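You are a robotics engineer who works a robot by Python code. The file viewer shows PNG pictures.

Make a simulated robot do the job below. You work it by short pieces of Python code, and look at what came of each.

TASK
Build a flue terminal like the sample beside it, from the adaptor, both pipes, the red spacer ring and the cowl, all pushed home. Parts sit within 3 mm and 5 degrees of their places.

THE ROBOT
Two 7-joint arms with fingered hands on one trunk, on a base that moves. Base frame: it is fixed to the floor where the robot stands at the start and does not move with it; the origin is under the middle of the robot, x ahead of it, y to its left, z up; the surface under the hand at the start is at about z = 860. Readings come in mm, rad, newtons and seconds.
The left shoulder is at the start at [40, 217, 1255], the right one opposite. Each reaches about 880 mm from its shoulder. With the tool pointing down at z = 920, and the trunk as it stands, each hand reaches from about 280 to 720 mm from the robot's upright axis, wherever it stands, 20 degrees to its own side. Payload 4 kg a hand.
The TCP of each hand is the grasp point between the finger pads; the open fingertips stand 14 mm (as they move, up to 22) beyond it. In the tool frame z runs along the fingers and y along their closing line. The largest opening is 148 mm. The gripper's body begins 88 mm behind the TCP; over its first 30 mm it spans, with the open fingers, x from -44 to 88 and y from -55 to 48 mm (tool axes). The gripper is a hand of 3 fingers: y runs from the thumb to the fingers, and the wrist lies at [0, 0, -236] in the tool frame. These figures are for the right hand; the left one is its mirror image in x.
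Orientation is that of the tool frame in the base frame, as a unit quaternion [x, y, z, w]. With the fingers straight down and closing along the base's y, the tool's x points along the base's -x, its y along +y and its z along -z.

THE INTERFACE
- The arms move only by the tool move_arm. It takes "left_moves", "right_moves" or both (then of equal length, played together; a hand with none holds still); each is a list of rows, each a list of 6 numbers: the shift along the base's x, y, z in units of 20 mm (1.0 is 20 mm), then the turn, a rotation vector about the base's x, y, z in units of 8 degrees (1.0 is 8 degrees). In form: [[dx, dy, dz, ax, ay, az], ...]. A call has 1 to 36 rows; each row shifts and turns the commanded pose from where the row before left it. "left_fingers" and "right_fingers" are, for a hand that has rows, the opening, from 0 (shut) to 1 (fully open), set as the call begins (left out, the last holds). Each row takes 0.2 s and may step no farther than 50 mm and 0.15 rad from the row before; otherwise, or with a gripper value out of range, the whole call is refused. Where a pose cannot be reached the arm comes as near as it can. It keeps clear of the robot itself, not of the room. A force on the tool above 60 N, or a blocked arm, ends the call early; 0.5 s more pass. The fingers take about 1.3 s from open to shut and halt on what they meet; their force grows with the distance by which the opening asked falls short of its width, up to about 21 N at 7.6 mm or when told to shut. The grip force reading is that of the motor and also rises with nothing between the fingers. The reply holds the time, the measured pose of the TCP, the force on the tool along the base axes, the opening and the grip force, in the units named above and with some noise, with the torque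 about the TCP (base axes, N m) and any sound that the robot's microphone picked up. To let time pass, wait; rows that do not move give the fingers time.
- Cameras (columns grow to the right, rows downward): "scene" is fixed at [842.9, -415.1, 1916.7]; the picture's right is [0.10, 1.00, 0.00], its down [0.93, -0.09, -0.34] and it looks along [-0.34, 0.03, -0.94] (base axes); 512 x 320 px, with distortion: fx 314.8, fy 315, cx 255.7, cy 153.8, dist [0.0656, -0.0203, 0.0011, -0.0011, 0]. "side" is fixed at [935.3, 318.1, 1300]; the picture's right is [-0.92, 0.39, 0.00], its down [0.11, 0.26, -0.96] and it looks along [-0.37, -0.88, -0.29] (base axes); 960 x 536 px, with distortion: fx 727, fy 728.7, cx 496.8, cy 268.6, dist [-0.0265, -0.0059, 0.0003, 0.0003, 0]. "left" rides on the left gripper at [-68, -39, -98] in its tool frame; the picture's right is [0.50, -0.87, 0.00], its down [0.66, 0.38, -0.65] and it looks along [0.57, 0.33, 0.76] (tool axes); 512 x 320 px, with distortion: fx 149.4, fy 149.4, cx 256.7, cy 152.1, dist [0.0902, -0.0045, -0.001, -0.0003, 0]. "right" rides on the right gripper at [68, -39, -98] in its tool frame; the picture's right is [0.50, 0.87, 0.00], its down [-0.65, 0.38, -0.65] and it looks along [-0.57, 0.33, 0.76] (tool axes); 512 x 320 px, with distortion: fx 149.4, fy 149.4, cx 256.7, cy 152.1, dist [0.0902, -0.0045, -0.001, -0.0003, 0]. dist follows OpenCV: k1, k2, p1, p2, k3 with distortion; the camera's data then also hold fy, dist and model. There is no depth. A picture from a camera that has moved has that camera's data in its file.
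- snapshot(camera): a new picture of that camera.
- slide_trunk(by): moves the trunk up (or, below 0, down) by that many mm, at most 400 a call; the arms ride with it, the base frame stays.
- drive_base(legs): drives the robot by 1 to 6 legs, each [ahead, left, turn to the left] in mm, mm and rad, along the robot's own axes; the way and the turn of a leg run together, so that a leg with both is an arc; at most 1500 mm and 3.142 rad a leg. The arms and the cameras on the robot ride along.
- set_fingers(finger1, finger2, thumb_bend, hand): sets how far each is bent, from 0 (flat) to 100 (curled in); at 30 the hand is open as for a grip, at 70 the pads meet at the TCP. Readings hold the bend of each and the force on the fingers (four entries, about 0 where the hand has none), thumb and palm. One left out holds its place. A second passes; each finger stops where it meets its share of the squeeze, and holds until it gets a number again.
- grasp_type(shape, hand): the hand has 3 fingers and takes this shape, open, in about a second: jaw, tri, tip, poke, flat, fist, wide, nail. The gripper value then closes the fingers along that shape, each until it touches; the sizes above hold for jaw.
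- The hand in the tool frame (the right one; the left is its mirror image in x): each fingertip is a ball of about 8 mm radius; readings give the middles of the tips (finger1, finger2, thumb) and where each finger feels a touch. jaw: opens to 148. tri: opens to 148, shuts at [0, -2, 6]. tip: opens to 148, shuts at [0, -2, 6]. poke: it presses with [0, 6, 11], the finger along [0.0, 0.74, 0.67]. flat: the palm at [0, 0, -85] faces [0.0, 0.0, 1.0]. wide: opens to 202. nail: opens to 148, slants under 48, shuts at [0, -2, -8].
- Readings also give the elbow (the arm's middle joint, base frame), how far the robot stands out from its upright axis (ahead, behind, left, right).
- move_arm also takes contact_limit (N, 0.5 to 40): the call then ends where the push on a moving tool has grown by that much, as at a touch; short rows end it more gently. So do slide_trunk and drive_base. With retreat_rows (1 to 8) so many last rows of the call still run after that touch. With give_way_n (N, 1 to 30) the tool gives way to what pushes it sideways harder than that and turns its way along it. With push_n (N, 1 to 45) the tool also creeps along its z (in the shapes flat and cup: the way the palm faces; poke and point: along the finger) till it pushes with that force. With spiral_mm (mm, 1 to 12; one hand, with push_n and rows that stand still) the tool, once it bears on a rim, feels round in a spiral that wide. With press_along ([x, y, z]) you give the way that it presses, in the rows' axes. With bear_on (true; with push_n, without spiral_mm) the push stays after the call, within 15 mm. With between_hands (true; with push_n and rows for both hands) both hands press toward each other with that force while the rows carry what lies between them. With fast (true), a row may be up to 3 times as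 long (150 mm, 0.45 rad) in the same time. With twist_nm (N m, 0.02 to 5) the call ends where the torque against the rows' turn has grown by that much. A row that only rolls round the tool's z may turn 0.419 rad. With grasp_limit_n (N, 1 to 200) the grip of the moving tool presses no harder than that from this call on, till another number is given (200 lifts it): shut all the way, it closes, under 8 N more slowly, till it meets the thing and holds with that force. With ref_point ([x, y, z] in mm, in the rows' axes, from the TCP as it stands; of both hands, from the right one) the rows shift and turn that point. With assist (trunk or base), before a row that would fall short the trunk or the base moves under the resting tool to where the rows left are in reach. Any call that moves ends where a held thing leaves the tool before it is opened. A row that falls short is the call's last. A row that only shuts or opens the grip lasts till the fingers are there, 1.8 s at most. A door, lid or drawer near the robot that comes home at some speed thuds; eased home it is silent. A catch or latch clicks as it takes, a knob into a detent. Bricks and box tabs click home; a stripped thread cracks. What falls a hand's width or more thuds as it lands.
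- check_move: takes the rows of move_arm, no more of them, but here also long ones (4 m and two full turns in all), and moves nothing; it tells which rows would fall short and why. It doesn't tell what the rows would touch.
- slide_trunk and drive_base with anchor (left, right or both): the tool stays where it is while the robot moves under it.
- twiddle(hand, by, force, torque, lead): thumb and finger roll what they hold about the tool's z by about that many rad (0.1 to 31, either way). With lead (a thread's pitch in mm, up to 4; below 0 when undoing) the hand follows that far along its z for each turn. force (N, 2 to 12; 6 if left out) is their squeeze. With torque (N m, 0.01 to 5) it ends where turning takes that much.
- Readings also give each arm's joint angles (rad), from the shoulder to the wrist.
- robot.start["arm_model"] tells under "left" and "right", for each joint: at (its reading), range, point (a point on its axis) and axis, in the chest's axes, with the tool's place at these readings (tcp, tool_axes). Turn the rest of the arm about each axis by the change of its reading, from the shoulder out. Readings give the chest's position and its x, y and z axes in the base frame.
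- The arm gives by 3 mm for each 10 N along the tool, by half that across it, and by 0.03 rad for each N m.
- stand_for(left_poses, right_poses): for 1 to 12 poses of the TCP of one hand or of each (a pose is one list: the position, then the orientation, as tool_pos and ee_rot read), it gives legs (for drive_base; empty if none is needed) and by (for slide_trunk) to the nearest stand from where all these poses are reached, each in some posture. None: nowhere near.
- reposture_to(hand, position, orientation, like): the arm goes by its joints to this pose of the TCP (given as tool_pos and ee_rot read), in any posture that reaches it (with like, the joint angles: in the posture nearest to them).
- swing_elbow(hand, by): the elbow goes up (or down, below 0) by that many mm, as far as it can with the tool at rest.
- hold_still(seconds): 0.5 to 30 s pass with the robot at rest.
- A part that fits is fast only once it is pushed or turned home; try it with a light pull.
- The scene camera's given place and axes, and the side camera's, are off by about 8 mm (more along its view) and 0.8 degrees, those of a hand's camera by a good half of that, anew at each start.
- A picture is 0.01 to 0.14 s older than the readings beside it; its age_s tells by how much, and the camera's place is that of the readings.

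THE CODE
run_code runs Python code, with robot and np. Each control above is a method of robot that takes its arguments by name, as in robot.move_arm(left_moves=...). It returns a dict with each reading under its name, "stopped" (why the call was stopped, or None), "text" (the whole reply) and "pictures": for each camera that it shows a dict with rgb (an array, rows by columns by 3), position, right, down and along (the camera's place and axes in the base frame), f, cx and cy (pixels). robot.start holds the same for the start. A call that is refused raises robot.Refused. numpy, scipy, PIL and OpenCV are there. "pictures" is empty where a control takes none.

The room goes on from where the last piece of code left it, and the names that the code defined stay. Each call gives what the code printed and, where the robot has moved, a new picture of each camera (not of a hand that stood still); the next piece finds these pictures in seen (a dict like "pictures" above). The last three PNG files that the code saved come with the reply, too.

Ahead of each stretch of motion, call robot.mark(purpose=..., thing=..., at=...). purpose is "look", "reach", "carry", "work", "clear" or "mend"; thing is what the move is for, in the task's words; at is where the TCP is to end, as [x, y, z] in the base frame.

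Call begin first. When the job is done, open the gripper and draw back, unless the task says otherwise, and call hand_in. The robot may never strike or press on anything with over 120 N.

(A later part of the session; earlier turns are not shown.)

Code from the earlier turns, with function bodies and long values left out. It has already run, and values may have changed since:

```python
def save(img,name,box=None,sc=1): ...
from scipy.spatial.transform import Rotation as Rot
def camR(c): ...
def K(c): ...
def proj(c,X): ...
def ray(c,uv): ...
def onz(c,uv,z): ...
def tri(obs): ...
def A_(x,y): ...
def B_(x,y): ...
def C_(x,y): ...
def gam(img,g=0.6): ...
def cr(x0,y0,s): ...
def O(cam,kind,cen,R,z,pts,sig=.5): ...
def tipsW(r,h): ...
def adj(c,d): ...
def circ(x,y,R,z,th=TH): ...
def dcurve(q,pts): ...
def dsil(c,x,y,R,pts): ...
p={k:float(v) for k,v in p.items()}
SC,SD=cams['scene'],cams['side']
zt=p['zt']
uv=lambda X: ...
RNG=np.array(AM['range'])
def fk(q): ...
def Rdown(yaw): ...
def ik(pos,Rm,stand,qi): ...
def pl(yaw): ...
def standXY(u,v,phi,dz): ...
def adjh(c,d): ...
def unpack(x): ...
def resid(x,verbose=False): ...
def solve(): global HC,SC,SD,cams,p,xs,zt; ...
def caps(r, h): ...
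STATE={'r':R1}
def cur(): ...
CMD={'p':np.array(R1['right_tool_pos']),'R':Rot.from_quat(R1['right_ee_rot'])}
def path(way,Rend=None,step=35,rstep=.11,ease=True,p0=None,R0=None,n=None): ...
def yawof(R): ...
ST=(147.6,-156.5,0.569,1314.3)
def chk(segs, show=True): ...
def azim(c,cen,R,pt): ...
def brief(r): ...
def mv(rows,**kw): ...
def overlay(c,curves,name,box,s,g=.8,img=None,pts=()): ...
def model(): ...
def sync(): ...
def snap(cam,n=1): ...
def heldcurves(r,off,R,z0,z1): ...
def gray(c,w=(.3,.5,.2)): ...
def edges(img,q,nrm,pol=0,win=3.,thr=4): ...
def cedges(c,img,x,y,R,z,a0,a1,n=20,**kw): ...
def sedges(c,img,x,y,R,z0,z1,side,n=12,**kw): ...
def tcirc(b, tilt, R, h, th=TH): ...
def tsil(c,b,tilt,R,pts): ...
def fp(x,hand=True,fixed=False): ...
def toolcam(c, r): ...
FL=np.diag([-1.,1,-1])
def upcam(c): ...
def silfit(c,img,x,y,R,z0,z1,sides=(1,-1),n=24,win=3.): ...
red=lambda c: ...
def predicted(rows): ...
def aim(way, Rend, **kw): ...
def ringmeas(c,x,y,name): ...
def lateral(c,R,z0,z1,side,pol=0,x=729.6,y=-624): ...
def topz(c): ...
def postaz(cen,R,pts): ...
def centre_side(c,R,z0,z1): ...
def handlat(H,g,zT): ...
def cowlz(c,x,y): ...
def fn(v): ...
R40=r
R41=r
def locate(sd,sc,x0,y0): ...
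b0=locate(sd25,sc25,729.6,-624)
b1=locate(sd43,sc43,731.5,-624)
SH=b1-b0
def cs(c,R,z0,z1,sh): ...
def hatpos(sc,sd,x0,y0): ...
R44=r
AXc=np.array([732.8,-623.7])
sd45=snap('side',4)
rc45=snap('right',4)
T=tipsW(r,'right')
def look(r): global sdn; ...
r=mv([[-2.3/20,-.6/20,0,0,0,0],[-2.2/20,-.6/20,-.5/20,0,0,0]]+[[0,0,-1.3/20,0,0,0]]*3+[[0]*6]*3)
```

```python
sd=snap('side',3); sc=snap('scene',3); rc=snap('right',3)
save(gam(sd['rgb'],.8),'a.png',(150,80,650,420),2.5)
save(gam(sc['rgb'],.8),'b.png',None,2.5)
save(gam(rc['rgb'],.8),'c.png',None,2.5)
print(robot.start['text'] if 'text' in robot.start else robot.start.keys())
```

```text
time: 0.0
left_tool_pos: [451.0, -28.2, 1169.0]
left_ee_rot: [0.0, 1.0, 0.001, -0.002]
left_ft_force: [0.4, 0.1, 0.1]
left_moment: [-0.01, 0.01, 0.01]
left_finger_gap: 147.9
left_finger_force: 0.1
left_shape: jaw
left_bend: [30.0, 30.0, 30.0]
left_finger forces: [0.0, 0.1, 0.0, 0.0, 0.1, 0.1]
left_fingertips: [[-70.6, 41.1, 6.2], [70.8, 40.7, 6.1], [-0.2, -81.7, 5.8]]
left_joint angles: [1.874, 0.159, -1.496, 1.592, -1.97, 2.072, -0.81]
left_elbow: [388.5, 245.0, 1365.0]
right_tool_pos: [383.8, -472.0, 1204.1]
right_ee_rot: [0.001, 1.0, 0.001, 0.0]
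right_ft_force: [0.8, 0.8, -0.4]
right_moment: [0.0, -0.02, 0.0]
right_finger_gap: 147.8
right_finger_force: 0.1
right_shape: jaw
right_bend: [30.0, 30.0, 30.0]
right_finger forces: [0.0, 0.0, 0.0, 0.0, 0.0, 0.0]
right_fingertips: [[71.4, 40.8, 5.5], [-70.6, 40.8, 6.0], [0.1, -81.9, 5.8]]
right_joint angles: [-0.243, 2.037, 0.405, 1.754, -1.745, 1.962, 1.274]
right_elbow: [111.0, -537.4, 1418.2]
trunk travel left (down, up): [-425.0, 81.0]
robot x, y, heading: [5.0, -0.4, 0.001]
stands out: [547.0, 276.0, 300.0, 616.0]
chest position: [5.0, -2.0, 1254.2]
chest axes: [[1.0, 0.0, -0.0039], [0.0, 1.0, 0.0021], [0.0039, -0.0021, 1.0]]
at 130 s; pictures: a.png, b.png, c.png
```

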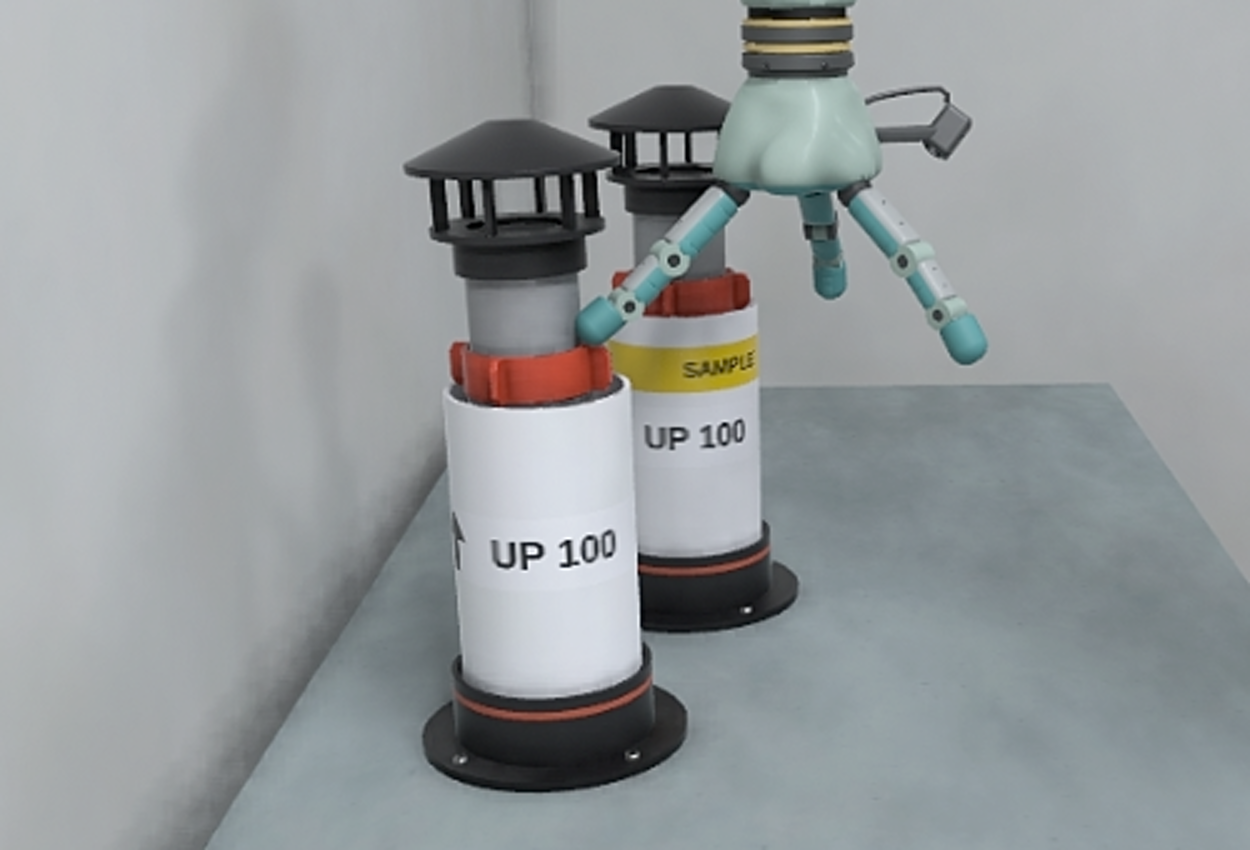

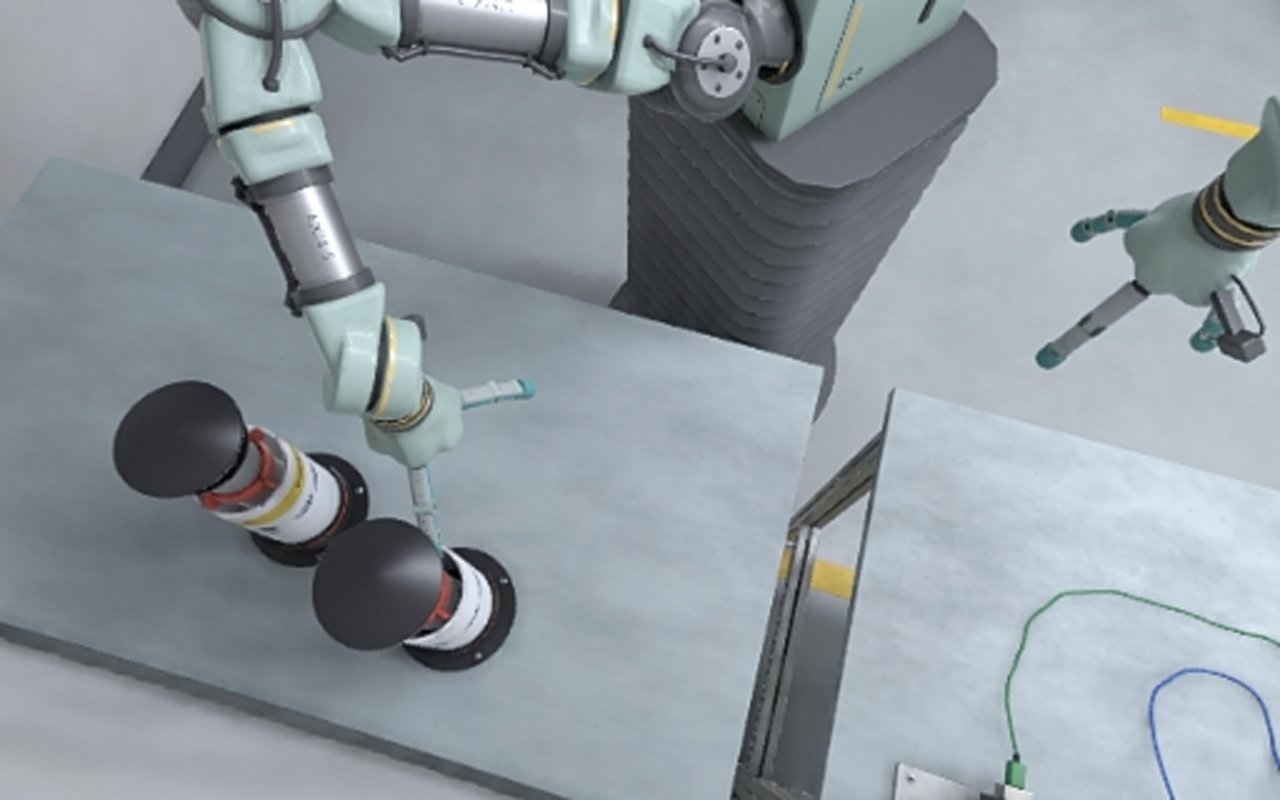

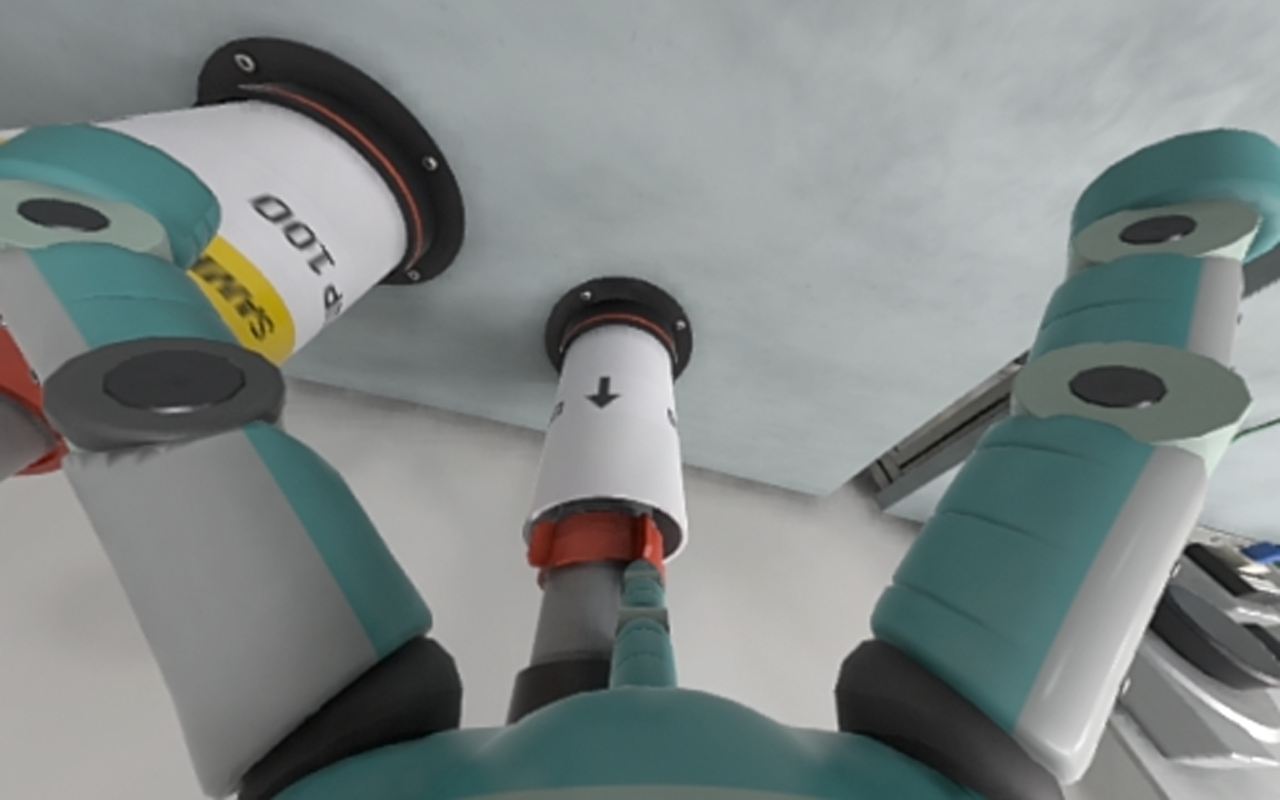

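```python
r=STATE['r']; qc=np.array(r['right_joint angles']); STn=(150.1,-158.7,np.arctan2(.538,.8429),1314.5)
print(ST, fk(qc)[0], Rot.from_euler('z',STn[2]).apply(fk(qc)[0])+[STn[0],STn[1],STn[3]], AXc)
def Rside(az,al,down='finger1'):
    yaw=az+{'finger1':30,'finger2':150,'thumb':270}[down]
    a=np.radians(az); axis=np.array([np.sin(a),-np.cos(a),0])
    return Rot.from_rotvec(axis*np.radians(90-al))*Rdown(yaw)
FD={'finger1':np.array([.866,.5,0]),'finger2':np.array([-.866,.5,0]),'thumb':np.array([0,-1.,0])}
def tcp_for(az,al,down,zp,Rt=44,zz=12):
    Rr=Rside(az,al,down); mid=-FD[down]*Rt*.5+[0,0,zz]
    return np.r_[AXc,zt+zp]-Rr.apply(mid),Rr
rng=np.random.default_rng(0)
for down in ('finger1','finger2'):
  for az in (-10,-33,-50):
    for al in (25,32):
        pos,Rr=tcp_for(az,al,down,240)
        q,e,pts=ik(pos,Rr.as_matrix(),STn,qc)
        print(down,az,al,pos.round(0),Rr.apply([0,0,1]).round(2),Rr.apply(FD[down]).round(2),'q',q.round(2),'e %.1f'%e,'elbow',pts[3].round(0))
```

```text
(147.6, -156.5, 0.569, 1314.3) [ 128.57 -608.78 -232.77] [ 586.01 -602.69 1081.73] [ 732.8 -623.7]
finger1 -10 25 [ 713. -620. 1086.] [ 0.89 -0.16 -0.42] [-0.42  0.07 -0.91] q [ 2.16  2.52 -2.03  2.16 -2.81  0.9   1.45] e 8.2 elbow [ 233. -640. 1148.]
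finger1 -10 32 [ 711. -620. 1088.] [ 0.84 -0.15 -0.53] [-0.52  0.09 -0.85] q [ 2.    2.41 -1.99  2.18 -2.81  0.98  1.58] e 0.0 elbow [ 247. -664. 1199.]
finger1 -33 25 [ 716. -613. 1086.] [ 0.76 -0.49 -0.42] [-0.35  0.23 -0.91] q [ 1.86  2.32 -1.86  2.15 -2.81  1.13  1.83] e 98.5 elbow [ 268. -678. 1242.]
finger1 -33 32 [ 714. -612. 1088.] [ 0.71 -0.46 -0.53] [-0.44  0.29 -0.85] q [ 1.06  2.09 -1.49  2.17 -2.81  1.17  2.42] e 69.3 elbow [ 360. -672. 1394.]
finger1 -50 25 [ 720. -608. 1086.] [ 0.58 -0.69 -0.42] [-0.27  0.32 -0.91] q [-0.18  2.05 -0.59  2.11 -2.81  1.57  2.95] e 78.6 elbow [ 516. -572. 1463.]
finger1 -50 32 [ 719. -607. 1088.] [ 0.55 -0.65 -0.53] [-0.34  0.41 -0.85] q [-0.01  2.03 -0.73  2.15 -2.81  1.49  2.95] e 50.5 elbow [ 495. -590. 1461.]
finger2 -10 25 [ 713. -620. 1086.] [ 0.89 -0.16 -0.42] [-0.42  0.07 -0.91] q [ 2.16  2.52 -2.03  2.16 -2.81  0.9  -0.65] e 8.3 elbow [ 233. -640. 1148.]
finger2 -10 32 [ 711. -620. 1088.] [ 0.84 -0.15 -0.53] [-0.52  0.09 -0.85] q [ 2.    2.41 -1.99  2.18 -2.81  0.98 -0.51] e 0.0 elbow [ 247. -664. 1198.]
finger2 -33 25 [ 716. -613. 1086.] [ 0.76 -0.49 -0.42] [-0.35  0.23 -0.91] q [ 1.64  2.22 -1.77  2.15 -2.81  1.15 -0.07] e 99.3 elbow [ 295. -686. 1297.]
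finger2 -33 32 [ 714. -612. 1088.] [ 0.71 -0.46 -0.53] [-0.44  0.29 -0.85] q [ 1.06  2.09 -1.49  2.17 -2.81  1.17  0.32] e 69.3 elbow [ 360. -672. 1394.]
finger2 -50 25 [ 720. -608. 1086.] [ 0.58 -0.69 -0.42] [-0.27  0.32 -0.91] q [-0.93  2.52 -0.57  2.16 -2.81  1.27  1.85] e 41.7 elbow [ 622. -380. 1469.]
finger2 -50 32 [ 719. -607. 1088.] [ 0.55 -0.65 -0.53] [-0.34  0.41 -0.85] q [-0.67  2.4  -0.63  2.18 -2.81  1.18  1.65] e 32.4 elbow [ 584. -443. 1504.]
at 130 s; pictures: none, as the robot has not moved
```

```python
def multi(pos,Rr,stand,n=14):
    out=[]
    for i in range(n):
        qi=qc if i==0 else rng.uniform(RNG[:,0]+.3,RNG[:,1]-.3)
        q,e,pts=ik(pos,Rr.as_matrix(),stand,qi)
        if e<1: out.append((np.min(np.minimum(q-RNG[:,0],RNG[:,1]-q)),q,pts))
    return out
import time as _t
t0=_t.time()
for az in (10,-10,-33,-60):
    pos,Rr=tcp_for(az,30,'finger1',240)
    o=multi(pos,Rr,STn,10)
    print('az',az,len(o))
    for m,q,pts in sorted(o,key=lambda a:-a[0])[:5]: print('   m %.2f'%m,q.round(2),'elbow',pts[3].round(0),'wrist',pts[5].round(0))
print(_t.time()-t0)
```

```text
az 10 5
   m 0.42 [-0.74  0.58  1.33  1.94 -2.2   1.2   0.43] elbow [ 258. -612. 1097.] wrist [ 511. -663. 1205.]
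   m 0.31 [-0.33  0.52  1.46  1.94 -2.55  1.73  0.05] elbow [ 328. -546. 1029.] wrist [ 511. -663. 1205.]
   m 0.26 [ 1.44  2.3  -1.95  1.94 -2.16  0.08  1.52] elbow [ 263. -685. 1333.] wrist [ 511. -663. 1205.]
   m 0.05 [ 1.37  2.28 -1.94  1.94  2.81  0.04  2.88] elbow [ 272. -685. 1348.] wrist [ 511. -663. 1205.]
   m 0.05 [-0.1   0.51  1.54  1.94 -2.81  2.03 -0.22] elbow [ 380. -508. 1013.] wrist [ 511. -663. 1205.]
az -10 10
   m 0.33 [ 0.92  2.15 -1.81  2.18 -0.14 -0.81  0.4 ] elbow [ 348. -669. 1416.] wrist [ 511. -585. 1205.]
   m 0.33 [ 2.63  0.95  1.9   2.18  2.01  1.47 -2.36] elbow [ 549. -530. 1477.] wrist [ 511. -585. 1205.]
   m 0.33 [-0.41  0.47  1.27  2.18  1.16 -1.55 -1.57] elbow [ 300. -545. 1026.] wrist [ 511. -585. 1205.]
   m 0.33 [ 0.08  0.38  1.46  2.18  1.27 -2.03 -1.81] elbow [ 407. -442.  989.] wrist [ 511. -585. 1205.]
   m 0.16 [-0.99  0.66  1.14  2.18  0.89 -1.04 -1.17] elbow [ 243. -646. 1156.] wrist [ 511. -585. 1205.]
az -33 7
   m 0.21 [ 1.84  0.48  2.14  2.3   0.29 -1.58  2.44] elbow [ 655. -319. 1386.] wrist [ 544. -501. 1205.]
   m 0.21 [ 1.98  0.57  2.18  2.3   0.29 -1.54  2.24] elbow [ 645. -354. 1420.] wrist [ 544. -501. 1205.]
   m 0.21 [ 0.25  0.25  1.25  2.3   0.64 -1.93 -1.66] elbow [ 439. -369.  983.] wrist [ 544. -501. 1205.]
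   m 0.21 [-0.32  0.51  0.99  2.3   0.72 -1.85 -0.97] elbow [ 337. -532. 1020.] wrist [ 544. -501. 1205.]
   m 0.21 [ 0.44  1.98 -1.36  2.3   0.5  -1.46  0.74] elbow [ 443. -636. 1428.] wrist [ 544. -501. 1205.]
az -60 5
   m 0.34 [ 0.73  0.02  1.25  2.18 -0.32 -1.41 -1.87] elbow [ 526. -215. 1052.] wrist [ 620. -429. 1205.]
   m 0.34 [-0.11  0.66  0.6   2.18  0.65 -2.48 -0.19] elbow [ 418. -524. 1038.] wrist [ 620. -428. 1205.]
   m 0.23 [-0.72  2.34 -0.54  2.18  1.11 -1.38  1.37] elbow [ 592. -455. 1482.] wrist [ 620. -429. 1205.]
   m 0.21 [-0.73  2.35 -0.55  2.18  1.1  -1.36  1.38] elbow [ 594. -449. 1483.] wrist [ 620. -428. 1205.]
   m 0.12 [ 1.55  0.05  1.97  2.18  2.74  0.74 -0.53] elbow [ 626. -165. 1298.] wrist [ 620. -429. 1205.]
6.238906621932983
at 130 s; pictures: none, as the robot has not moved
```

```python
for i in range(1,48):
    rr_=globals().get('R%d'%i)
    if isinstance(rr_,dict) and 'right_bend' in rr_:
        T_=np.array(rr_['right_fingertips'])
        print(i,rr_['right_shape'],rr_['right_bend'],'R',np.hypot(T_[:,0],T_[:,1]).round(1),'z',T_[:,2],'ff',rr_['right_finger forces'],'gap',rr_['right_finger_gap'],'gF',rr_['right_finger_force'])
sync()
for az,al in ((20,32),(10,32),(0,32),(-10,32),(-33,30),(-50,30)):
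    pos,Rr=tcp_for(az,al,'finger1',240); d_=np.array([np.cos(np.radians(az)),np.sin(np.radians(az)),0])
    print('az',az,pos.round(0))
    chk([([CMD['p']+[-40,10,0]],CMD['R']),([pos-d_*80+[0,0,10]],Rr),([pos],Rr)])
```

```text
1 jaw [30.0, 30.0, 30.0] R [82.2 81.5 81.9] z [5.5 6.  5.8] ff [0.0, 0.1, 0.0, 0.1, 0.0, 0.1] gap 147.8 gF 0.0
2 jaw [30.0, 30.0, 30.0] R [82.2 81.5 81.9] z [5.5 6.  5.8] ff [0.1, 0.1, 0.0, 0.0, 0.1, 0.0] gap 147.8 gF 0.0
3 jaw [46.0, 45.0, 45.0] R [52.6 53.9 56.3] z [5.  5.8 6.2] ff [18.7, 18.7, 0.0, 0.0, 18.1, 0.1] gap 91.8 gF 21.0
4 jaw [46.0, 45.0, 45.0] R [52.1 53.9 56.3] z [6.3 5.8 6.2] ff [18.0, 19.6, 0.1, 0.0, 19.0, 0.0] gap 92.0 gF 20.8
6 jaw [36.0, 35.0, 37.0] R [70.9 71.7 71.2] z [5.2 5.9 5.2] ff [0.1, 0.1, 0.1, 0.0, 0.0, 0.1] gap 125.7 gF 0.0
7 jaw [36.0, 35.0, 37.0] R [70.9 71.7 71.2] z [5.2 5.9 5.2] ff [0.0, 0.0, 0.0, 0.0, 0.0, 0.0] gap 125.7 gF 0.0
8 jaw [45.0, 46.0, 45.0] R [54.1 54.1 53.3] z [6.  6.3 5.3] ff [0.0, 0.0, 0.1, 0.0, 0.0, 0.0] gap 90.1 gF 0.1
9 jaw [56.0, 55.0, 55.0] R [33.7 34.8 34.4] z [5.6 5.5 6.5] ff [14.9, 16.1, 0.0, 0.0, 16.1, 0.0] gap 54.0 gF 21.6
10 jaw [57.0, 55.0, 55.0] R [33.7 34.8 35. ] z [5.6 5.5 4.7] ff [17.5, 20.2, 0.0, 0.0, 18.5, 0.0] gap 54.0 gF 21.0
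11 jaw [57.0, 55.0, 55.0] R [33.7 34.8 35. ] z [5.6 5.5 4.7] ff [17.5, 20.1, 0.1, 0.0, 18.6, 0.0] gap 54.0 gF 20.9
12 jaw [42.0, 41.0, 43.0] R [61.  61.8 60.8] z [6.6 6.1 6. ] ff [0.0, 0.0, 0.0, 0.0, 0.0, 0.0] gap 102.5 gF 0.0
13 jaw [42.0, 41.0, 43.0] R [61.  61.8 60.8] z [6.6 6.1 6. ] ff [0.2, 0.0, 0.0, 0.1, 0.0, 0.0] gap 102.5 gF 0.1
14 jaw [42.0, 42.0, 42.0] R [60.3 60.7 59.7] z [6.2 5.5 6. ] ff [0.0, 0.0, 0.1, 0.1, 0.0, 0.1] gap 105.3 gF 0.1
15 jaw [53.0, 53.0, 52.0] R [39.6 38.8 40. ] z [5.8 6.2 5.2] ff [19.9, 18.7, 0.0, 0.1, 19.5, 0.0] gap 64.5 gF 20.8
16 jaw [53.0, 53.0, 52.0] R [38.2 38.8 40. ] z [5.6 6.2 5.2] ff [19.9, 18.3, 0.0, 0.0, 18.6, 0.1] gap 64.2 gF 21.2
17 jaw [53.0, 53.0, 52.0] R [39.8 39.1 40. ] z [5.1 5.6 5.2] ff [21.6, 18.5, 0.0, 0.0, 19.2, 0.1] gap 64.3 gF 20.7
18 jaw [53.0, 53.0, 52.0] R [39.  39.2 40. ] z [4.8 5.  5.2] ff [22.5, 20.8, 0.0, 0.0, 21.2, 0.0] gap 64.7 gF 20.9
19 jaw [53.0, 53.0, 52.0] R [39.9 39.2 40. ] z [4.6 5.  5.2] ff [21.0, 20.5, 0.1, 0.0, 20.4, 0.0] gap 64.7 gF 21.1
20 jaw [53.0, 53.0, 52.0] R [40.1 39.2 40. ] z [4.3 5.  5.2] ff [22.8, 21.3, 0.0, 0.1, 21.5, 0.0] gap 64.7 gF 20.7
21 jaw [53.0, 53.0, 52.0] R [40.1 39.2 40. ] z [4.3 5.  5.2] ff [19.6, 19.2, 0.0, 0.0, 19.6, 0.0] gap 64.8 gF 21.2
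23 jaw [53.0, 53.0, 52.0] R [40.1 39.2 40. ] z [4.3 5.  5.2] ff [22.0, 19.7, 0.1, 0.0, 20.6, 0.1] gap 64.9 gF 21.5
24 jaw [41.0, 42.0, 43.0] R [61.2 58.4 61.1] z [5.9 6.4 5.9] ff [0.0, 0.1, 0.1, 0.0, 0.0, 0.1] gap 102.9 gF 0.0
25 jaw [32.0, 32.0, 32.0] R [79.1 79.7 80.4] z [6.2 6.1 6. ] ff [0.1, 0.0, 0.0, 0.0, 0.0, 0.0] gap 141.7 gF 0.1
26 jaw [34.0, 34.0, 35.0] R [74.2 75.2 74.4] z [6.3 6.3 5.9] ff [0.0, 0.0, 0.1, 0.1, 0.1, 0.0] gap 131.3 gF 0.0
27 jaw [42.0, 42.0, 43.0] R [60.2 58.6 62.7] z [6.6 5.8 5.5] ff [19.1, 18.9, 0.1, 0.0, 18.3, 0.0] gap 103.7 gF 21.1
28 jaw [42.0, 42.0, 43.0] R [60.2 59.2 60.7] z [6.6 6.6 5.6] ff [19.8, 19.7, 0.1, 0.1, 16.1, 0.1] gap 103.6 gF 21.1
29 jaw [42.0, 42.0, 43.0] R [59.6 59.2 60.7] z [5.7 6.6 5.6] ff [20.3, 20.8, 0.1, 0.0, 15.9, 0.0] gap 103.7 gF 21.1
30 jaw [42.0, 42.0, 43.0] R [59.6 59.2 60.7] z [5.7 6.6 5.6] ff [19.7, 19.9, 0.0, 0.0, 18.0, 0.1] gap 103.1 gF 20.8
31 jaw [42.0, 42.0, 42.0] R [59.6 59.3 62.5] z [5.7 5.5 5.5] ff [19.9, 19.3, 0.0, 0.1, 18.1, 0.0] gap 102.7 gF 20.8
32 jaw [42.0, 42.0, 42.0] R [59.  59.3 62.5] z [6.1 5.5 5.5] ff [19.2, 19.4, 0.1, 0.0, 18.2, 0.0] gap 102.6 gF 21.0
33 jaw [42.0, 42.0, 42.0] R [59.6 58.6 62.5] z [5.9 6.  5.5] ff [20.0, 18.8, 0.1, 0.0, 17.3, 0.0] gap 102.5 gF 20.9
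34 jaw [42.0, 42.0, 42.0] R [59.6 58.6 62.5] z [5.9 6.  5.5] ff [19.5, 19.1, 0.0, 0.0, 18.5, 0.1] gap 102.2 gF 21.1
35 jaw [42.0, 42.0, 42.0] R [59.6 58.6 62.5] z [5.9 6.  5.5] ff [19.0, 19.1, 0.0, 0.1, 18.0, 0.0] gap 102.6 gF 20.9
36 jaw [42.0, 42.0, 42.0] R [59.6 58.6 62.5] z [5.9 6.  5.5] ff [18.8, 19.2, 0.1, 0.0, 17.9, 0.0] gap 102.6 gF 20.9
37 jaw [42.0, 42.0, 42.0] R [59.6 58.6 62.5] z [5.9 6.  5.5] ff [18.5, 19.4, 0.1, 0.0, 17.7, 0.0] gap 102.5 gF 20.9
38 jaw [42.0, 43.0, 42.0] R [59.6 58.6 62.5] z [5.9 6.  5.5] ff [17.5, 19.2, 0.1, 0.1, 18.4, 0.0] gap 101.8 gF 21.1
39 wide [7.0, 7.0, 21.0] R [108.1 107.6 105.5] z [-9.8 -9.7 -9.3] ff [0.0, 0.0, 0.1, 0.0, 0.1, 0.1] gap 177.0 gF 0.0
40 wide [4.0, 6.0, 0.0] R [110.6 108.2 108.9] z [-11.8 -10.9 -14.1] ff [0.0, 0.1, 0.0, 0.0, 0.1, 0.1] gap 200.9 gF 0.0
41 wide [4.0, 3.0, 0.0] R [110.6 109.4 108.9] z [-11.8 -11.  -14.1] ff [0.0, 2.6, 0.1, 0.1, 0.0, 0.1] gap 202.0 gF 0.0
42 wide [4.0, 7.0, 0.0] R [110.6 106.  108.9] z [-11.8  -7.8 -14.1] ff [0.0, 0.0, 0.0, 0.1, 0.1, 0.0] gap 202.0 gF 0.0
44 wide [4.0, 7.0, 0.0] R [110.6 106.  108.9] z [-11.8  -7.8 -14.1] ff [0.0, 0.0, 0.1, 0.0, 0.1, 0.0] gap 202.0 gF 0.0
45 wide [4.0, 7.0, 0.0] R [110.6 106.  108.9] z [-11.8  -7.8 -14.1] ff [0.0, 0.0, 0.0, 0.0, 0.0, 0.0] gap 202.0 gF 0.1
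46 wide [4.0, 0.0, 0.0] R [110.6 112.4 108.9] z [-11.8 -13.4 -14.1] ff [0.1, 0.3, 0.1, 0.0, 0.0, 0.1] gap 202.0 gF 0.1
47 wide [4.0, 0.0, 0.0] R [110.6 115.6 108.9] z [-11.8 -16.9 -14.1] ff [0.0, 2.3, 0.1, 0.1, 0.0, 0.0] gap 202.0 gF 0.0
az 20 [ 712. -631. 1088.]
8 every row is in reach
az 10 [ 711. -627. 1088.]
7 every row is in reach
az 0 [ 711. -624. 1088.]
7 every row is in reach
az -10 [ 711. -620. 1088.]
7 every row is in reach
az -33 [ 715. -612. 1088.]
6 right hand would fall short: row 3, 4, 5, 6 (row 3: joint 4 at its end (1 is at the shoulder); short by 7.0 mm and 0.087 rad; another posture of the arm reaches the last pose; with assist the robot looks for a place from which the rows are in reach)
az -50 [ 719. -607. 1088.]
6 right hand would fall short: row 4, 5, 6 (row 4: joint 4, 5, 7 at its end (1 is at the shoulder); short by 42.0 mm and 0.349 rad; another posture of the arm reaches the last pose; with assist the robot looks for a place from which the rows are in reach)
at 130 s; pictures: scene, side
```

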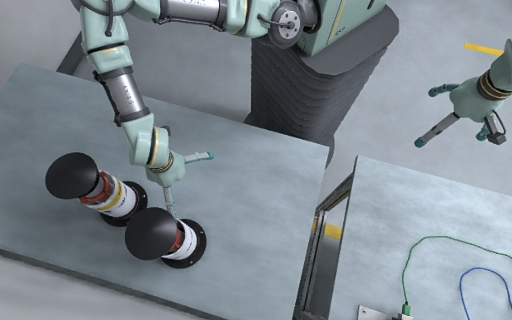

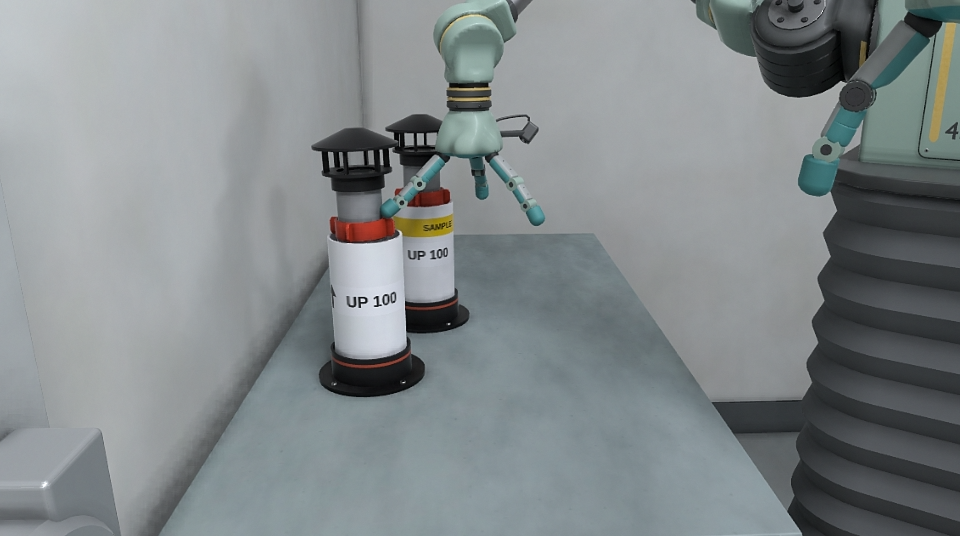

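```python
sync()
tg=CMD['p']+[-42,16,6]
robot.mark(purpose='mend',thing='inner pipe',at=tg.tolist())
R48=mv(path([CMD['p']+[-8,4,1.5],tg],step=14))
look(R48)
sdx=snap('side',3); scx=snap('scene',3); print(locate(sdx,scx,731.7,-624.7), b0,b1,SH)
overlay(dict(SD,rgb=sdx['rgb']),[],'b.png',(295,115,475,260),6)
```

```text
stopped None | t 131.7 pos [548.2, -586.7, 1084.2] yaw -30.4 ztilt(mrad) [4.  7.2] F [-0.5, -0.1, -0.6] M [0.01, 0.02, -0.01] gap 202.0 gripF 0.1
   q [0.681, 2.332, -1.379, 2.155, -1.548, 0.986, 2.185] elbow [333.4, -636.5, 1496.9] chest [150.1, -158.9, 1314.5] ff [0.0, 0.0, 0.0, 0.0, 0.0, 0.0] tips [[95.7, 55.5, -11.8], [-91.8, 52.6, -8.1], [0.0, -108.9, -14.1]]
   >> right joints allow a turn about the tool's z of: [2.967, -5.061]
tip [-78.84  35.89] 232.15338205894636
outer -0.33 collar -0.13 collar z 266.36
ring ring top 223.67 rim 203.04 diff 20.63
[ 732.37 -623.81] [ 729.94 -623.14] [ 732.05 -623.82] [ 2.11 -0.68]
at 133 s; pictures: scene, right, side, a.png, b.png
```

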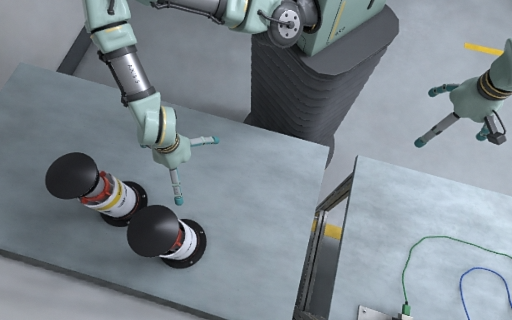

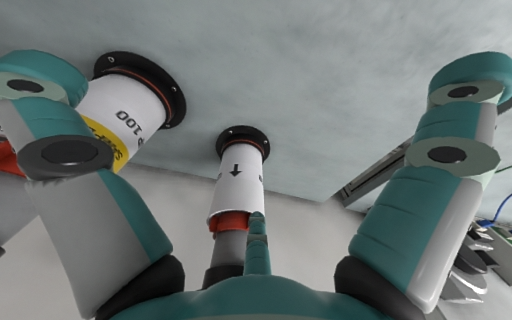

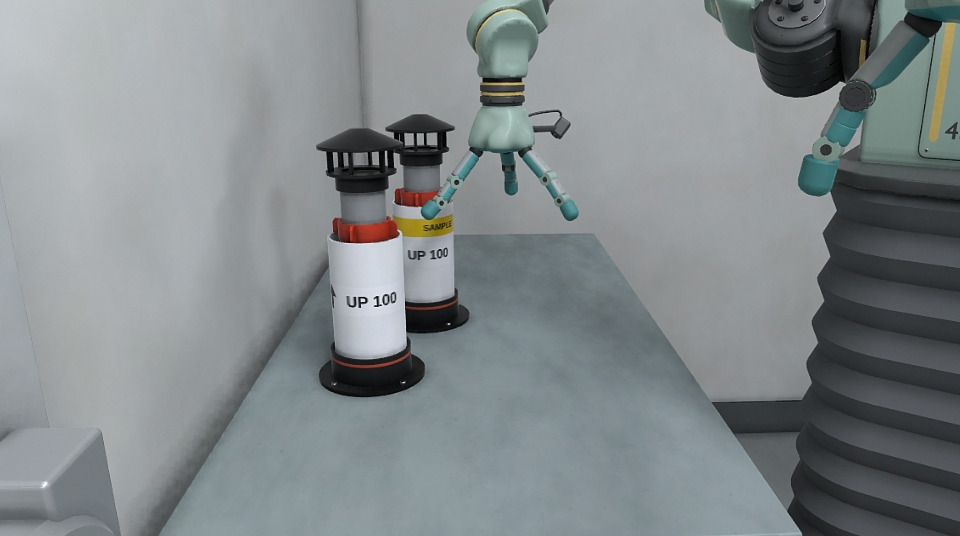

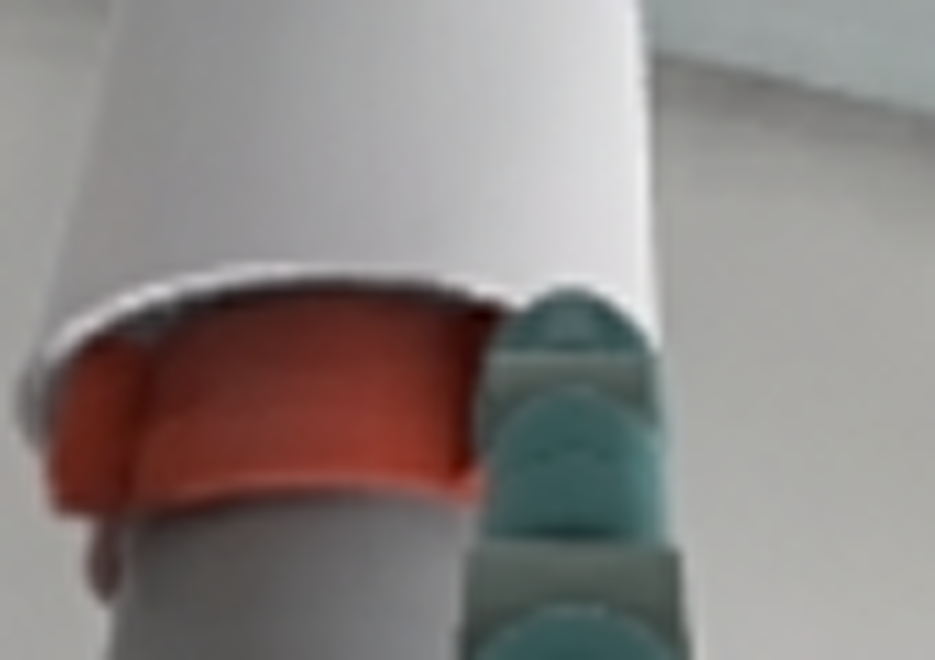

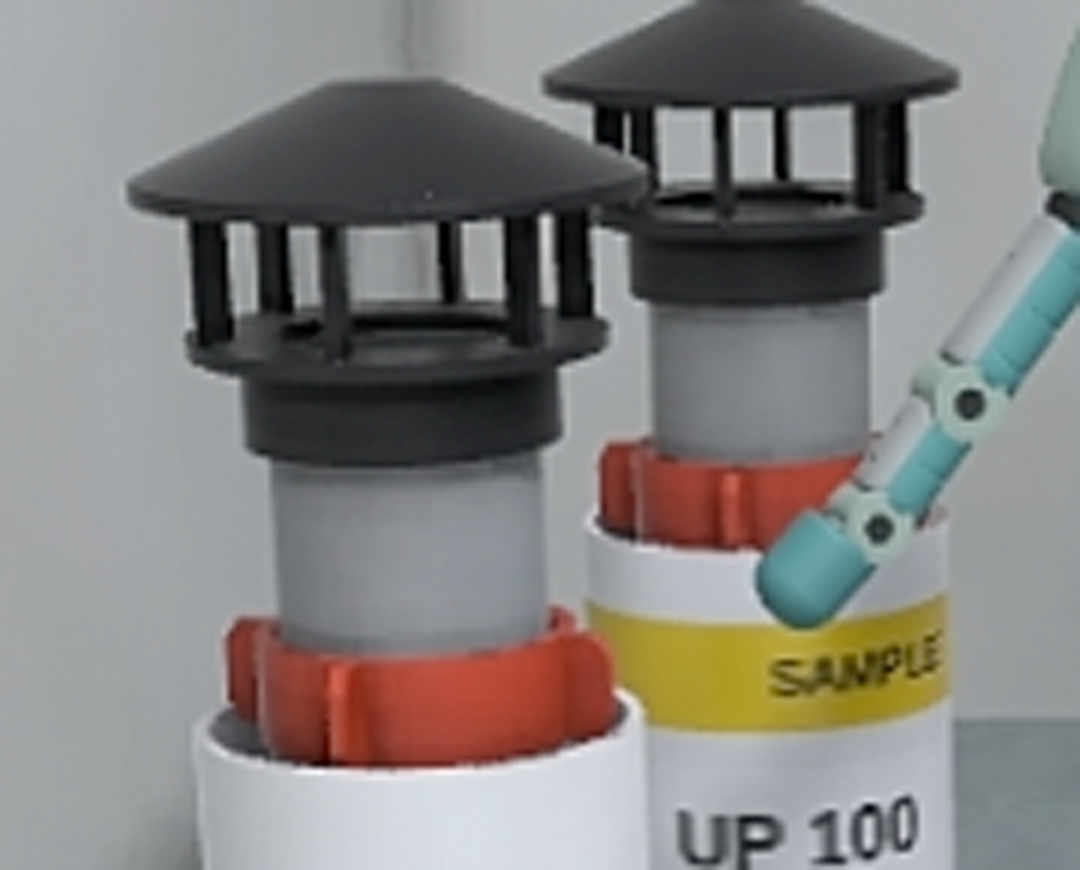

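```python
AXc=AXc+np.array([.3,0.]); SH=SH+np.array([.3,0.])
PROF=[(74.6,0,6),(55.7,0,43),(50,0,203),(46,200,224.5),(30,224,267),(34.8,266,286),(46,286,290),(43,290,320),(56,320,324),(45,324,330),(30,330,338),(12,338,346)]
def dstack(P,c):
    rr=np.hypot(*(P[:,:2]-c).T); z=P[:,2]-zt
    return np.min([np.hypot(np.maximum(rr-R_,0),np.maximum(np.maximum(a-z,z-b),0)) for R_,a,b in PROF],0)
def handpts(Rs):
    P=[];rad=[];nm=[]
    for n_,Rt in Rs.items():
        d=FD[n_]
        if Rt>100: prof=[(32,-92),(70,-58),(98,-30),(Rt,-14)]
        else: prof=[(32,-92),(Rt*.55+36,-48),(Rt+4,-14),(Rt,6)]
        prof=np.array(prof,float)
        for s_ in np.linspace(0,3,16):
            a=np.array([np.interp(s_,range(4),prof[:,0]),np.interp(s_,range(4),prof[:,1])]); P.append(d*a[0]+[0,0,a[1]]); rad.append(10.5); nm.append(n_)
    for z_,R_ in ((-88,47),(-110,46),(-136,38),(-170,30),(-236,55)):
        for t_ in np.linspace(0,6.28,24): P.append([R_*np.cos(t_),R_*np.sin(t_),z_]); rad.append(0); nm.append('body')
    P.append([72,-42,-104]); rad.append(22); nm.append('cam')
    return np.array(P),np.array(rad),np.array(nm)
def clear(rows,Rs,p0=None,R0=None):
    P,rad,nm=handpts(Rs); pp=CMD['p'].copy() if p0 is None else p0.copy(); RR=CMD['R'] if R0 is None else R0; best={}
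    for row in rows:
        for k_ in range(3):
            pp=pp+np.array(row[:3])*20/3; RR=Rot.from_rotvec(np.array(row[3:])*np.radians(8)/3)*RR
            W=RR.apply(P)+pp
            for lab,c_ in (('build',AXc),('sample',np.array([p['sx'],p['sy']]))):
                dd=dstack(W,c_)-rad
                for n_ in set(nm): best[(lab,n_)]=min(best.get((lab,n_),1e9),round(dd[nm==n_].min(),1))
    return dict(sorted(best.items()))
sync()
AZ,AL=0,29
posP,RP=tcp_for(AZ,AL,'finger1',239,Rt=42,zz=6); dP=np.array([np.cos(np.radians(AZ)),np.sin(np.radians(AZ)),0]); print(posP)
pre=posP-dP*50+[0,0,2]
rows=path([pre],RP,step=25,rstep=.11); print(len(rows))
print(clear(rows,{'finger1':112,'finger2':60,'thumb':60}))
rows2=path([posP],RP,step=12,p0=pre,R0=RP)
print(clear(rows2,{'finger1':112,'finger2':60,'thumb':60},pre,RP))
print(clear([[0]*6],{'finger1':112,'finger2':46,'thumb':46},posP,RP))
c=robot.check_move(right_moves=rows+rows2); print(c['text'])
q=np.array(STATE['r']['right_joint angles']); pp=CMD['p'].copy(); RR=CMD['R']
for row in rows+rows2:
    pp=pp+np.array(row[:3])*20; RR=Rot.from_rotvec(np.array(row[3:])*np.radians(8))*RR
    q,e,pts=ik(pp,RR.as_matrix(),STn,q); print(q.round(2),'%.1f'%e,pts[3].round(0))
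```

```text
[ 717.67 -623.7  1084.11]
16
{('build', np.str_('body')): np.float64(64.8), ('build', np.str_('cam')): np.float64(123.4), ('build', np.str_('finger1')): np.float64(71.5), ('build', np.str_('finger2')): np.float64(23.1), ('build', np.str_('thumb')): np.float64(23.1), ('sample', np.str_('body')): np.float64(95.0), ('sample', np.str_('cam')): np.float64(55.8), ('sample', np.str_('finger1')): np.float64(129.2), ('sample', np.str_('finger2')): np.float64(154.9), ('sample', np.str_('thumb')): np.float64(82.3)}
{('build', np.str_('body')): np.float64(19.1), ('build', np.str_('cam')): np.float64(78.6), ('build', np.str_('finger1')): np.float64(21.5), ('build', np.str_('finger2')): np.float64(11.5), ('build', np.str_('thumb')): np.float64(11.5), ('sample', np.str_('body')): np.float64(94.6), ('sample', np.str_('cam')): np.float64(50.7), ('sample', np.str_('finger1')): np.float64(129.2), ('sample', np.str_('finger2')): np.float64(154.9), ('sample', np.str_('thumb')): np.float64(83.2)}
{('build', np.str_('body')): np.float64(19.1), ('build', np.str_('cam')): np.float64(78.6), ('build', np.str_('finger1')): np.float64(21.5), ('build', np.str_('finger2')): np.float64(-0.7), ('build', np.str_('thumb')): np.float64(-0.7), ('sample', np.str_('body')): np.float64(99.6), ('sample', np.str_('cam')): np.float64(51.6), ('sample', np.str_('finger1')): np.float64(133.1), ('sample', np.str_('finger2')): np.float64(161.7), ('sample', np.str_('thumb')): np.float64(109.0)}
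every row is in reach
right fingertips at the last pose, as now bent (base frame): [[653.0, -624.0, 991.0], [736.0, -532.0, 1133.0], [731.0, -719.0, 1137.0]]
[ 0.67  2.32 -1.37  2.16 -1.59  0.96  2.21] 0.0 [ 334. -637. 1497.]
[ 0.68  2.33 -1.38  2.19 -1.67  0.91  2.25] 0.0 [ 330. -637. 1497.]
[ 0.7   2.34 -1.4   2.23 -1.78  0.85  2.3 ] 0.0 [ 325. -637. 1497.]
[ 0.72  2.34 -1.43  2.26 -1.91  0.81  2.35] 0.0 [ 319. -640. 1494.]
[ 0.76  2.35 -1.46  2.28 -2.05  0.78  2.4 ] 0.0 [ 312. -643. 1488.]
[ 0.81  2.35 -1.5   2.31 -2.19  0.76  2.44] 0.0 [ 304. -648. 1479.]
[ 0.87  2.35 -1.55  2.32 -2.34  0.75  2.46] 0.0 [ 294. -654. 1468.]
[ 0.94  2.35 -1.61  2.33 -2.47  0.74  2.47] 0.0 [ 284. -660. 1454.]
[ 1.01  2.36 -1.67  2.33 -2.6   0.72  2.47] 0.0 [ 274. -665. 1439.]
[ 1.09  2.36 -1.73  2.33 -2.71  0.7   2.46] 0.0 [ 263. -670. 1422.]
[ 1.18  2.38 -1.79  2.31 -2.81  0.66  2.42] 0.0 [ 251. -674. 1402.]
[ 1.34  2.4  -1.86  2.29 -2.81  0.65  2.26] 0.0 [ 231. -678. 1365.]
[ 1.46  2.43 -1.91  2.25 -2.81  0.6   2.12] 0.0 [ 216. -678. 1335.]
[ 1.55  2.46 -1.96  2.21 -2.81  0.51  2.03] 0.0 [ 207. -676. 1311.]
[ 1.6   2.47 -1.98  2.18 -2.81  0.44  1.97] 0.0 [ 203. -675. 1297.]
[ 1.62  2.47 -2.    2.16 -2.81  0.4   1.95] 0.0 [ 202. -674. 1291.]
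[ 1.62  2.46 -2.    2.15 -2.81  0.4   1.95] 0.0 [ 206. -675. 1290.]
[ 1.63  2.44 -2.    2.13 -2.81  0.41  1.95] 0.0 [ 214. -677. 1289.]
[ 1.63  2.41 -1.99  2.12 -2.81  0.42  1.96] 0.0 [ 223. -679. 1287.]
[ 1.64  2.39 -1.99  2.1  -2.81  0.42  1.96] 0.0 [ 233. -680. 1286.]
[ 1.65  2.36 -2.    2.08 -2.81  0.43  1.96] 0.0 [ 242. -682. 1285.]
[ 1.65  2.34 -2.    2.06 -2.8   0.43  1.96] 0.0 [ 249. -682. 1284.]
[ 1.65  2.34 -2.    2.06 -2.8   0.44  1.96] 0.0 [ 252. -683. 1284.]
at 133 s; pictures: scene, side
```

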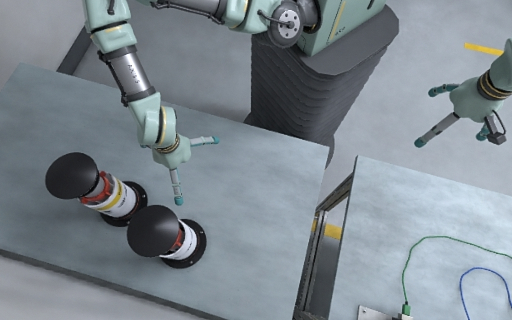

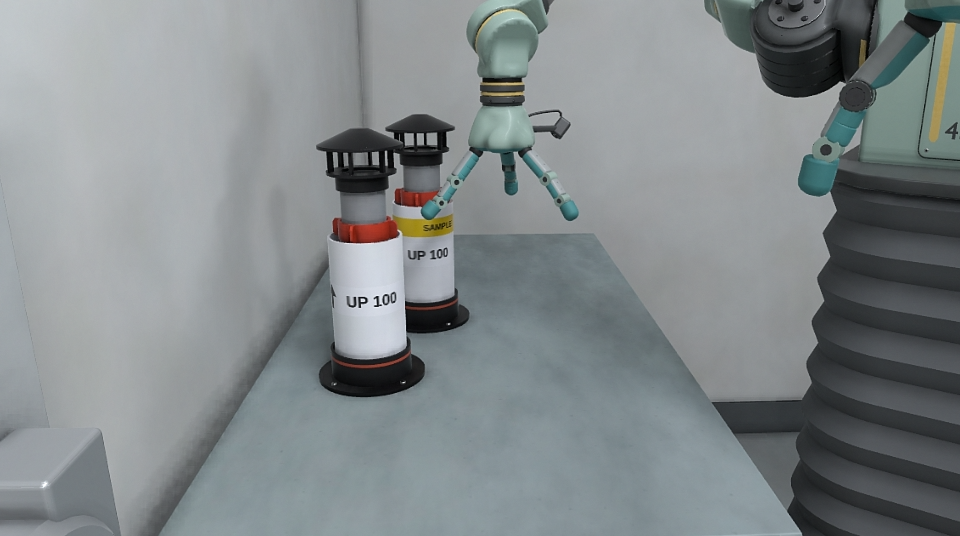

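```python
def fkW(q,stand=STn):
    a,b,pts=fk(q); Rc=Rot.from_euler('z',stand[2]).as_matrix(); o=np.array([stand[0],stand[1],stand[3]])
    return Rc@a+o,Rot.from_matrix(Rc@b),pts@Rc.T+o
qn=np.array(STATE['r']['right_joint angles'])
for AZ in (-12,-22):
  for back in (55,75):
    AL=29
    posP,RP=tcp_for(AZ,AL,'finger1',239,Rt=42,zz=6); dP=np.array([np.cos(np.radians(AZ)),np.sin(np.radians(AZ)),0])
    pre=posP-dP*back+[0,0,3]
    qf,e,pts=ik(pre,RP.as_matrix(),STn,np.array([0.8,2.25,-1.6,2.3,0,-1,0.5])); qg,e2,pts2=ik(posP,RP.as_matrix(),STn,qf)
    print(AZ,back,qf.round(2),e.round(2),pts[3].round(0),qg.round(2),e2.round(2))
    P,rad,nm=handpts({'finger1':112,'finger2':60,'thumb':60}); mn=[];tr=[]
    for s_ in np.linspace(0,1,21):
        a,b,pts=fkW(qn+(qf-qn)*s_); W=b.apply(P)+a; tr.append(a)
        mn.append([(dstack(W,AXc)-rad).min(),(dstack(W,np.array([p['sx'],p['sy']]))-rad).min(),(W[:,2]-rad).min()-zt])
    print('  min clear',np.min(mn,0).round(0)); print('  ',np.array(tr)[::4].round(0).tolist())
```

```text
-12 55 [ 0.86  2.19 -1.9   2.33 -0.22 -1.02  0.57] 0.0 [ 339. -665. 1431.] [ 0.82  2.1  -1.77  2.18 -0.14 -0.91  0.52] 0.0
  min clear [ -6.  97. 125.]
   [[545.0, -588.0, 1088.0], [580.0, -533.0, 1072.0], [621.0, -505.0, 1075.0], [656.0, -513.0, 1084.0], [673.0, -552.0, 1089.0], [664.0, -609.0, 1087.0]]
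-12 75 [ 0.88  2.22 -1.96  2.38 -0.25 -1.05  0.58] 0.0 [ 326. -666. 1433.] [ 0.83  2.1  -1.77  2.18 -0.14 -0.91  0.51] 0.0
  min clear [  7.  97. 125.]
   [[545.0, -588.0, 1088.0], [576.0, -533.0, 1071.0], [613.0, -505.0, 1074.0], [644.0, -512.0, 1083.0], [658.0, -550.0, 1088.0], [645.0, -605.0, 1087.0]]
-22 55 [ 0.83  2.09 -1.8   2.42  0.15 -1.35  0.6 ] 0.0 [ 372. -664. 1417.] [ 0.8   2.04 -1.69  2.25  0.19 -1.18  0.51] 0.0
  min clear [ -1. 113. 125.]
   [[545.0, -588.0, 1088.0], [592.0, -509.0, 1076.0], [644.0, -472.0, 1088.0], [684.0, -485.0, 1100.0], [694.0, -536.0, 1098.0], [668.0, -597.0, 1087.0]]
-22 75 [ 0.71  2.09 -1.8   2.46  0.09 -1.41  0.73] 5.4 [ 385. -657. 1429.] [ 0.67  2.04 -1.62  2.25  0.16 -1.19  0.6 ] 0.0
  min clear [  1. 115. 123.]
   [[545.0, -588.0, 1088.0], [588.0, -510.0, 1072.0], [635.0, -471.0, 1081.0], [672.0, -483.0, 1090.0], [679.0, -532.0, 1089.0], [652.0, -593.0, 1085.0]]
at 133 s; pictures: none, as the robot has not moved
```

```python
for AZ,AL in ((0,30),(4,30),(8,30),(12,30),(8,33)):
    posP,RP=tcp_for(AZ,AL,'finger1',239,Rt=42,zz=6); dP=np.array([np.cos(np.radians(AZ)),np.sin(np.radians(AZ)),0])
    pre=posP-dP*48+[0,0,2]
    rows=path([pre],RP,step=25,rstep=.11); rows2=path([posP],RP,step=12,p0=pre,R0=RP)
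    cl=clear(rows+rows2,{'finger1':112,'finger2':60,'thumb':60})
    q=qn.copy(); pp=CMD['p'].copy(); RR=CMD['R']; Q=[]
    for row in rows+rows2:
        pp=pp+np.array(row[:3])*20; RR=Rot.from_rotvec(np.array(row[3:])*np.radians(8))*RR
        q,e,pts=ik(pp,RR.as_matrix(),STn,q); Q.append(q)
    print(AZ,AL,'pre',Q[len(rows)-1].round(2),'end',q.round(2),pts[3].round(0),'min q5 %.2f'%np.min(np.array(Q)[:,4]),{k[0][0]+'_'+str(k[1]):float(v) for k,v in cl.items() if v<70})
    print('   ',robot.check_move(right_moves=rows+rows2)['text'].split('\n')[0])
```

```text
0 30 pre [ 1.58  2.45 -1.98  2.16 -2.81  0.4   1.98] end [ 1.62  2.32 -1.98  2.06 -2.8   0.44  1.99] [ 256. -684. 1293.] min q5 -2.81 {'b_body': 17.4, 'b_finger1': 23.3, 'b_finger2': 11.5, 'b_thumb': 11.5, 's_cam': 51.2}
    every row is in reach
4 30 pre [ 1.49  2.43 -1.98  2.09 -2.81  0.23  2.07] end [ 1.51  2.3  -1.97  2.01 -2.8   0.27  2.09] [ 263. -685. 1317.] min q5 -2.81 {'b_body': 17.4, 'b_finger1': 23.3, 'b_finger2': 11.5, 'b_thumb': 11.5, 's_cam': 41.2}
    every row is in reach
8 30 pre [ 1.43  2.41 -1.98  2.03 -2.78  0.06  2.12] end [ 1.44  2.28 -1.96  1.95 -2.77  0.12  2.13] [ 270. -685. 1332.] min q5 -2.78 {'b_body': 17.4, 'b_finger1': 23.3, 'b_finger2': 11.5, 'b_thumb': 11.5, 's_cam': 30.6}
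    every row is in reach
12 30 pre [ 1.36  2.38 -1.98  1.96 -2.62 -0.09  2.03] end [ 1.38  2.26 -1.95  1.9  -2.61 -0.02  2.04] [ 279. -685. 1345.] min q5 -2.62 {'b_body': 17.4, 'b_finger1': 23.3, 'b_finger2': 11.5, 'b_thumb': 11.5, 's_body': 56.5, 's_cam': 19.6}
    every row is in reach
8 33 pre [ 1.34  2.39 -1.94  2.03 -2.69  0.07  2.08] end [ 1.35  2.26 -1.91  1.96 -2.68  0.13  2.09] [ 281. -685. 1353.] min q5 -2.69 {'b_body': 12.3, 'b_finger1': 28.7, 'b_finger2': 11.5, 'b_thumb': 11.5, 's_cam': 33.1}
    every row is in reach
at 133 s; pictures: scene, side
```

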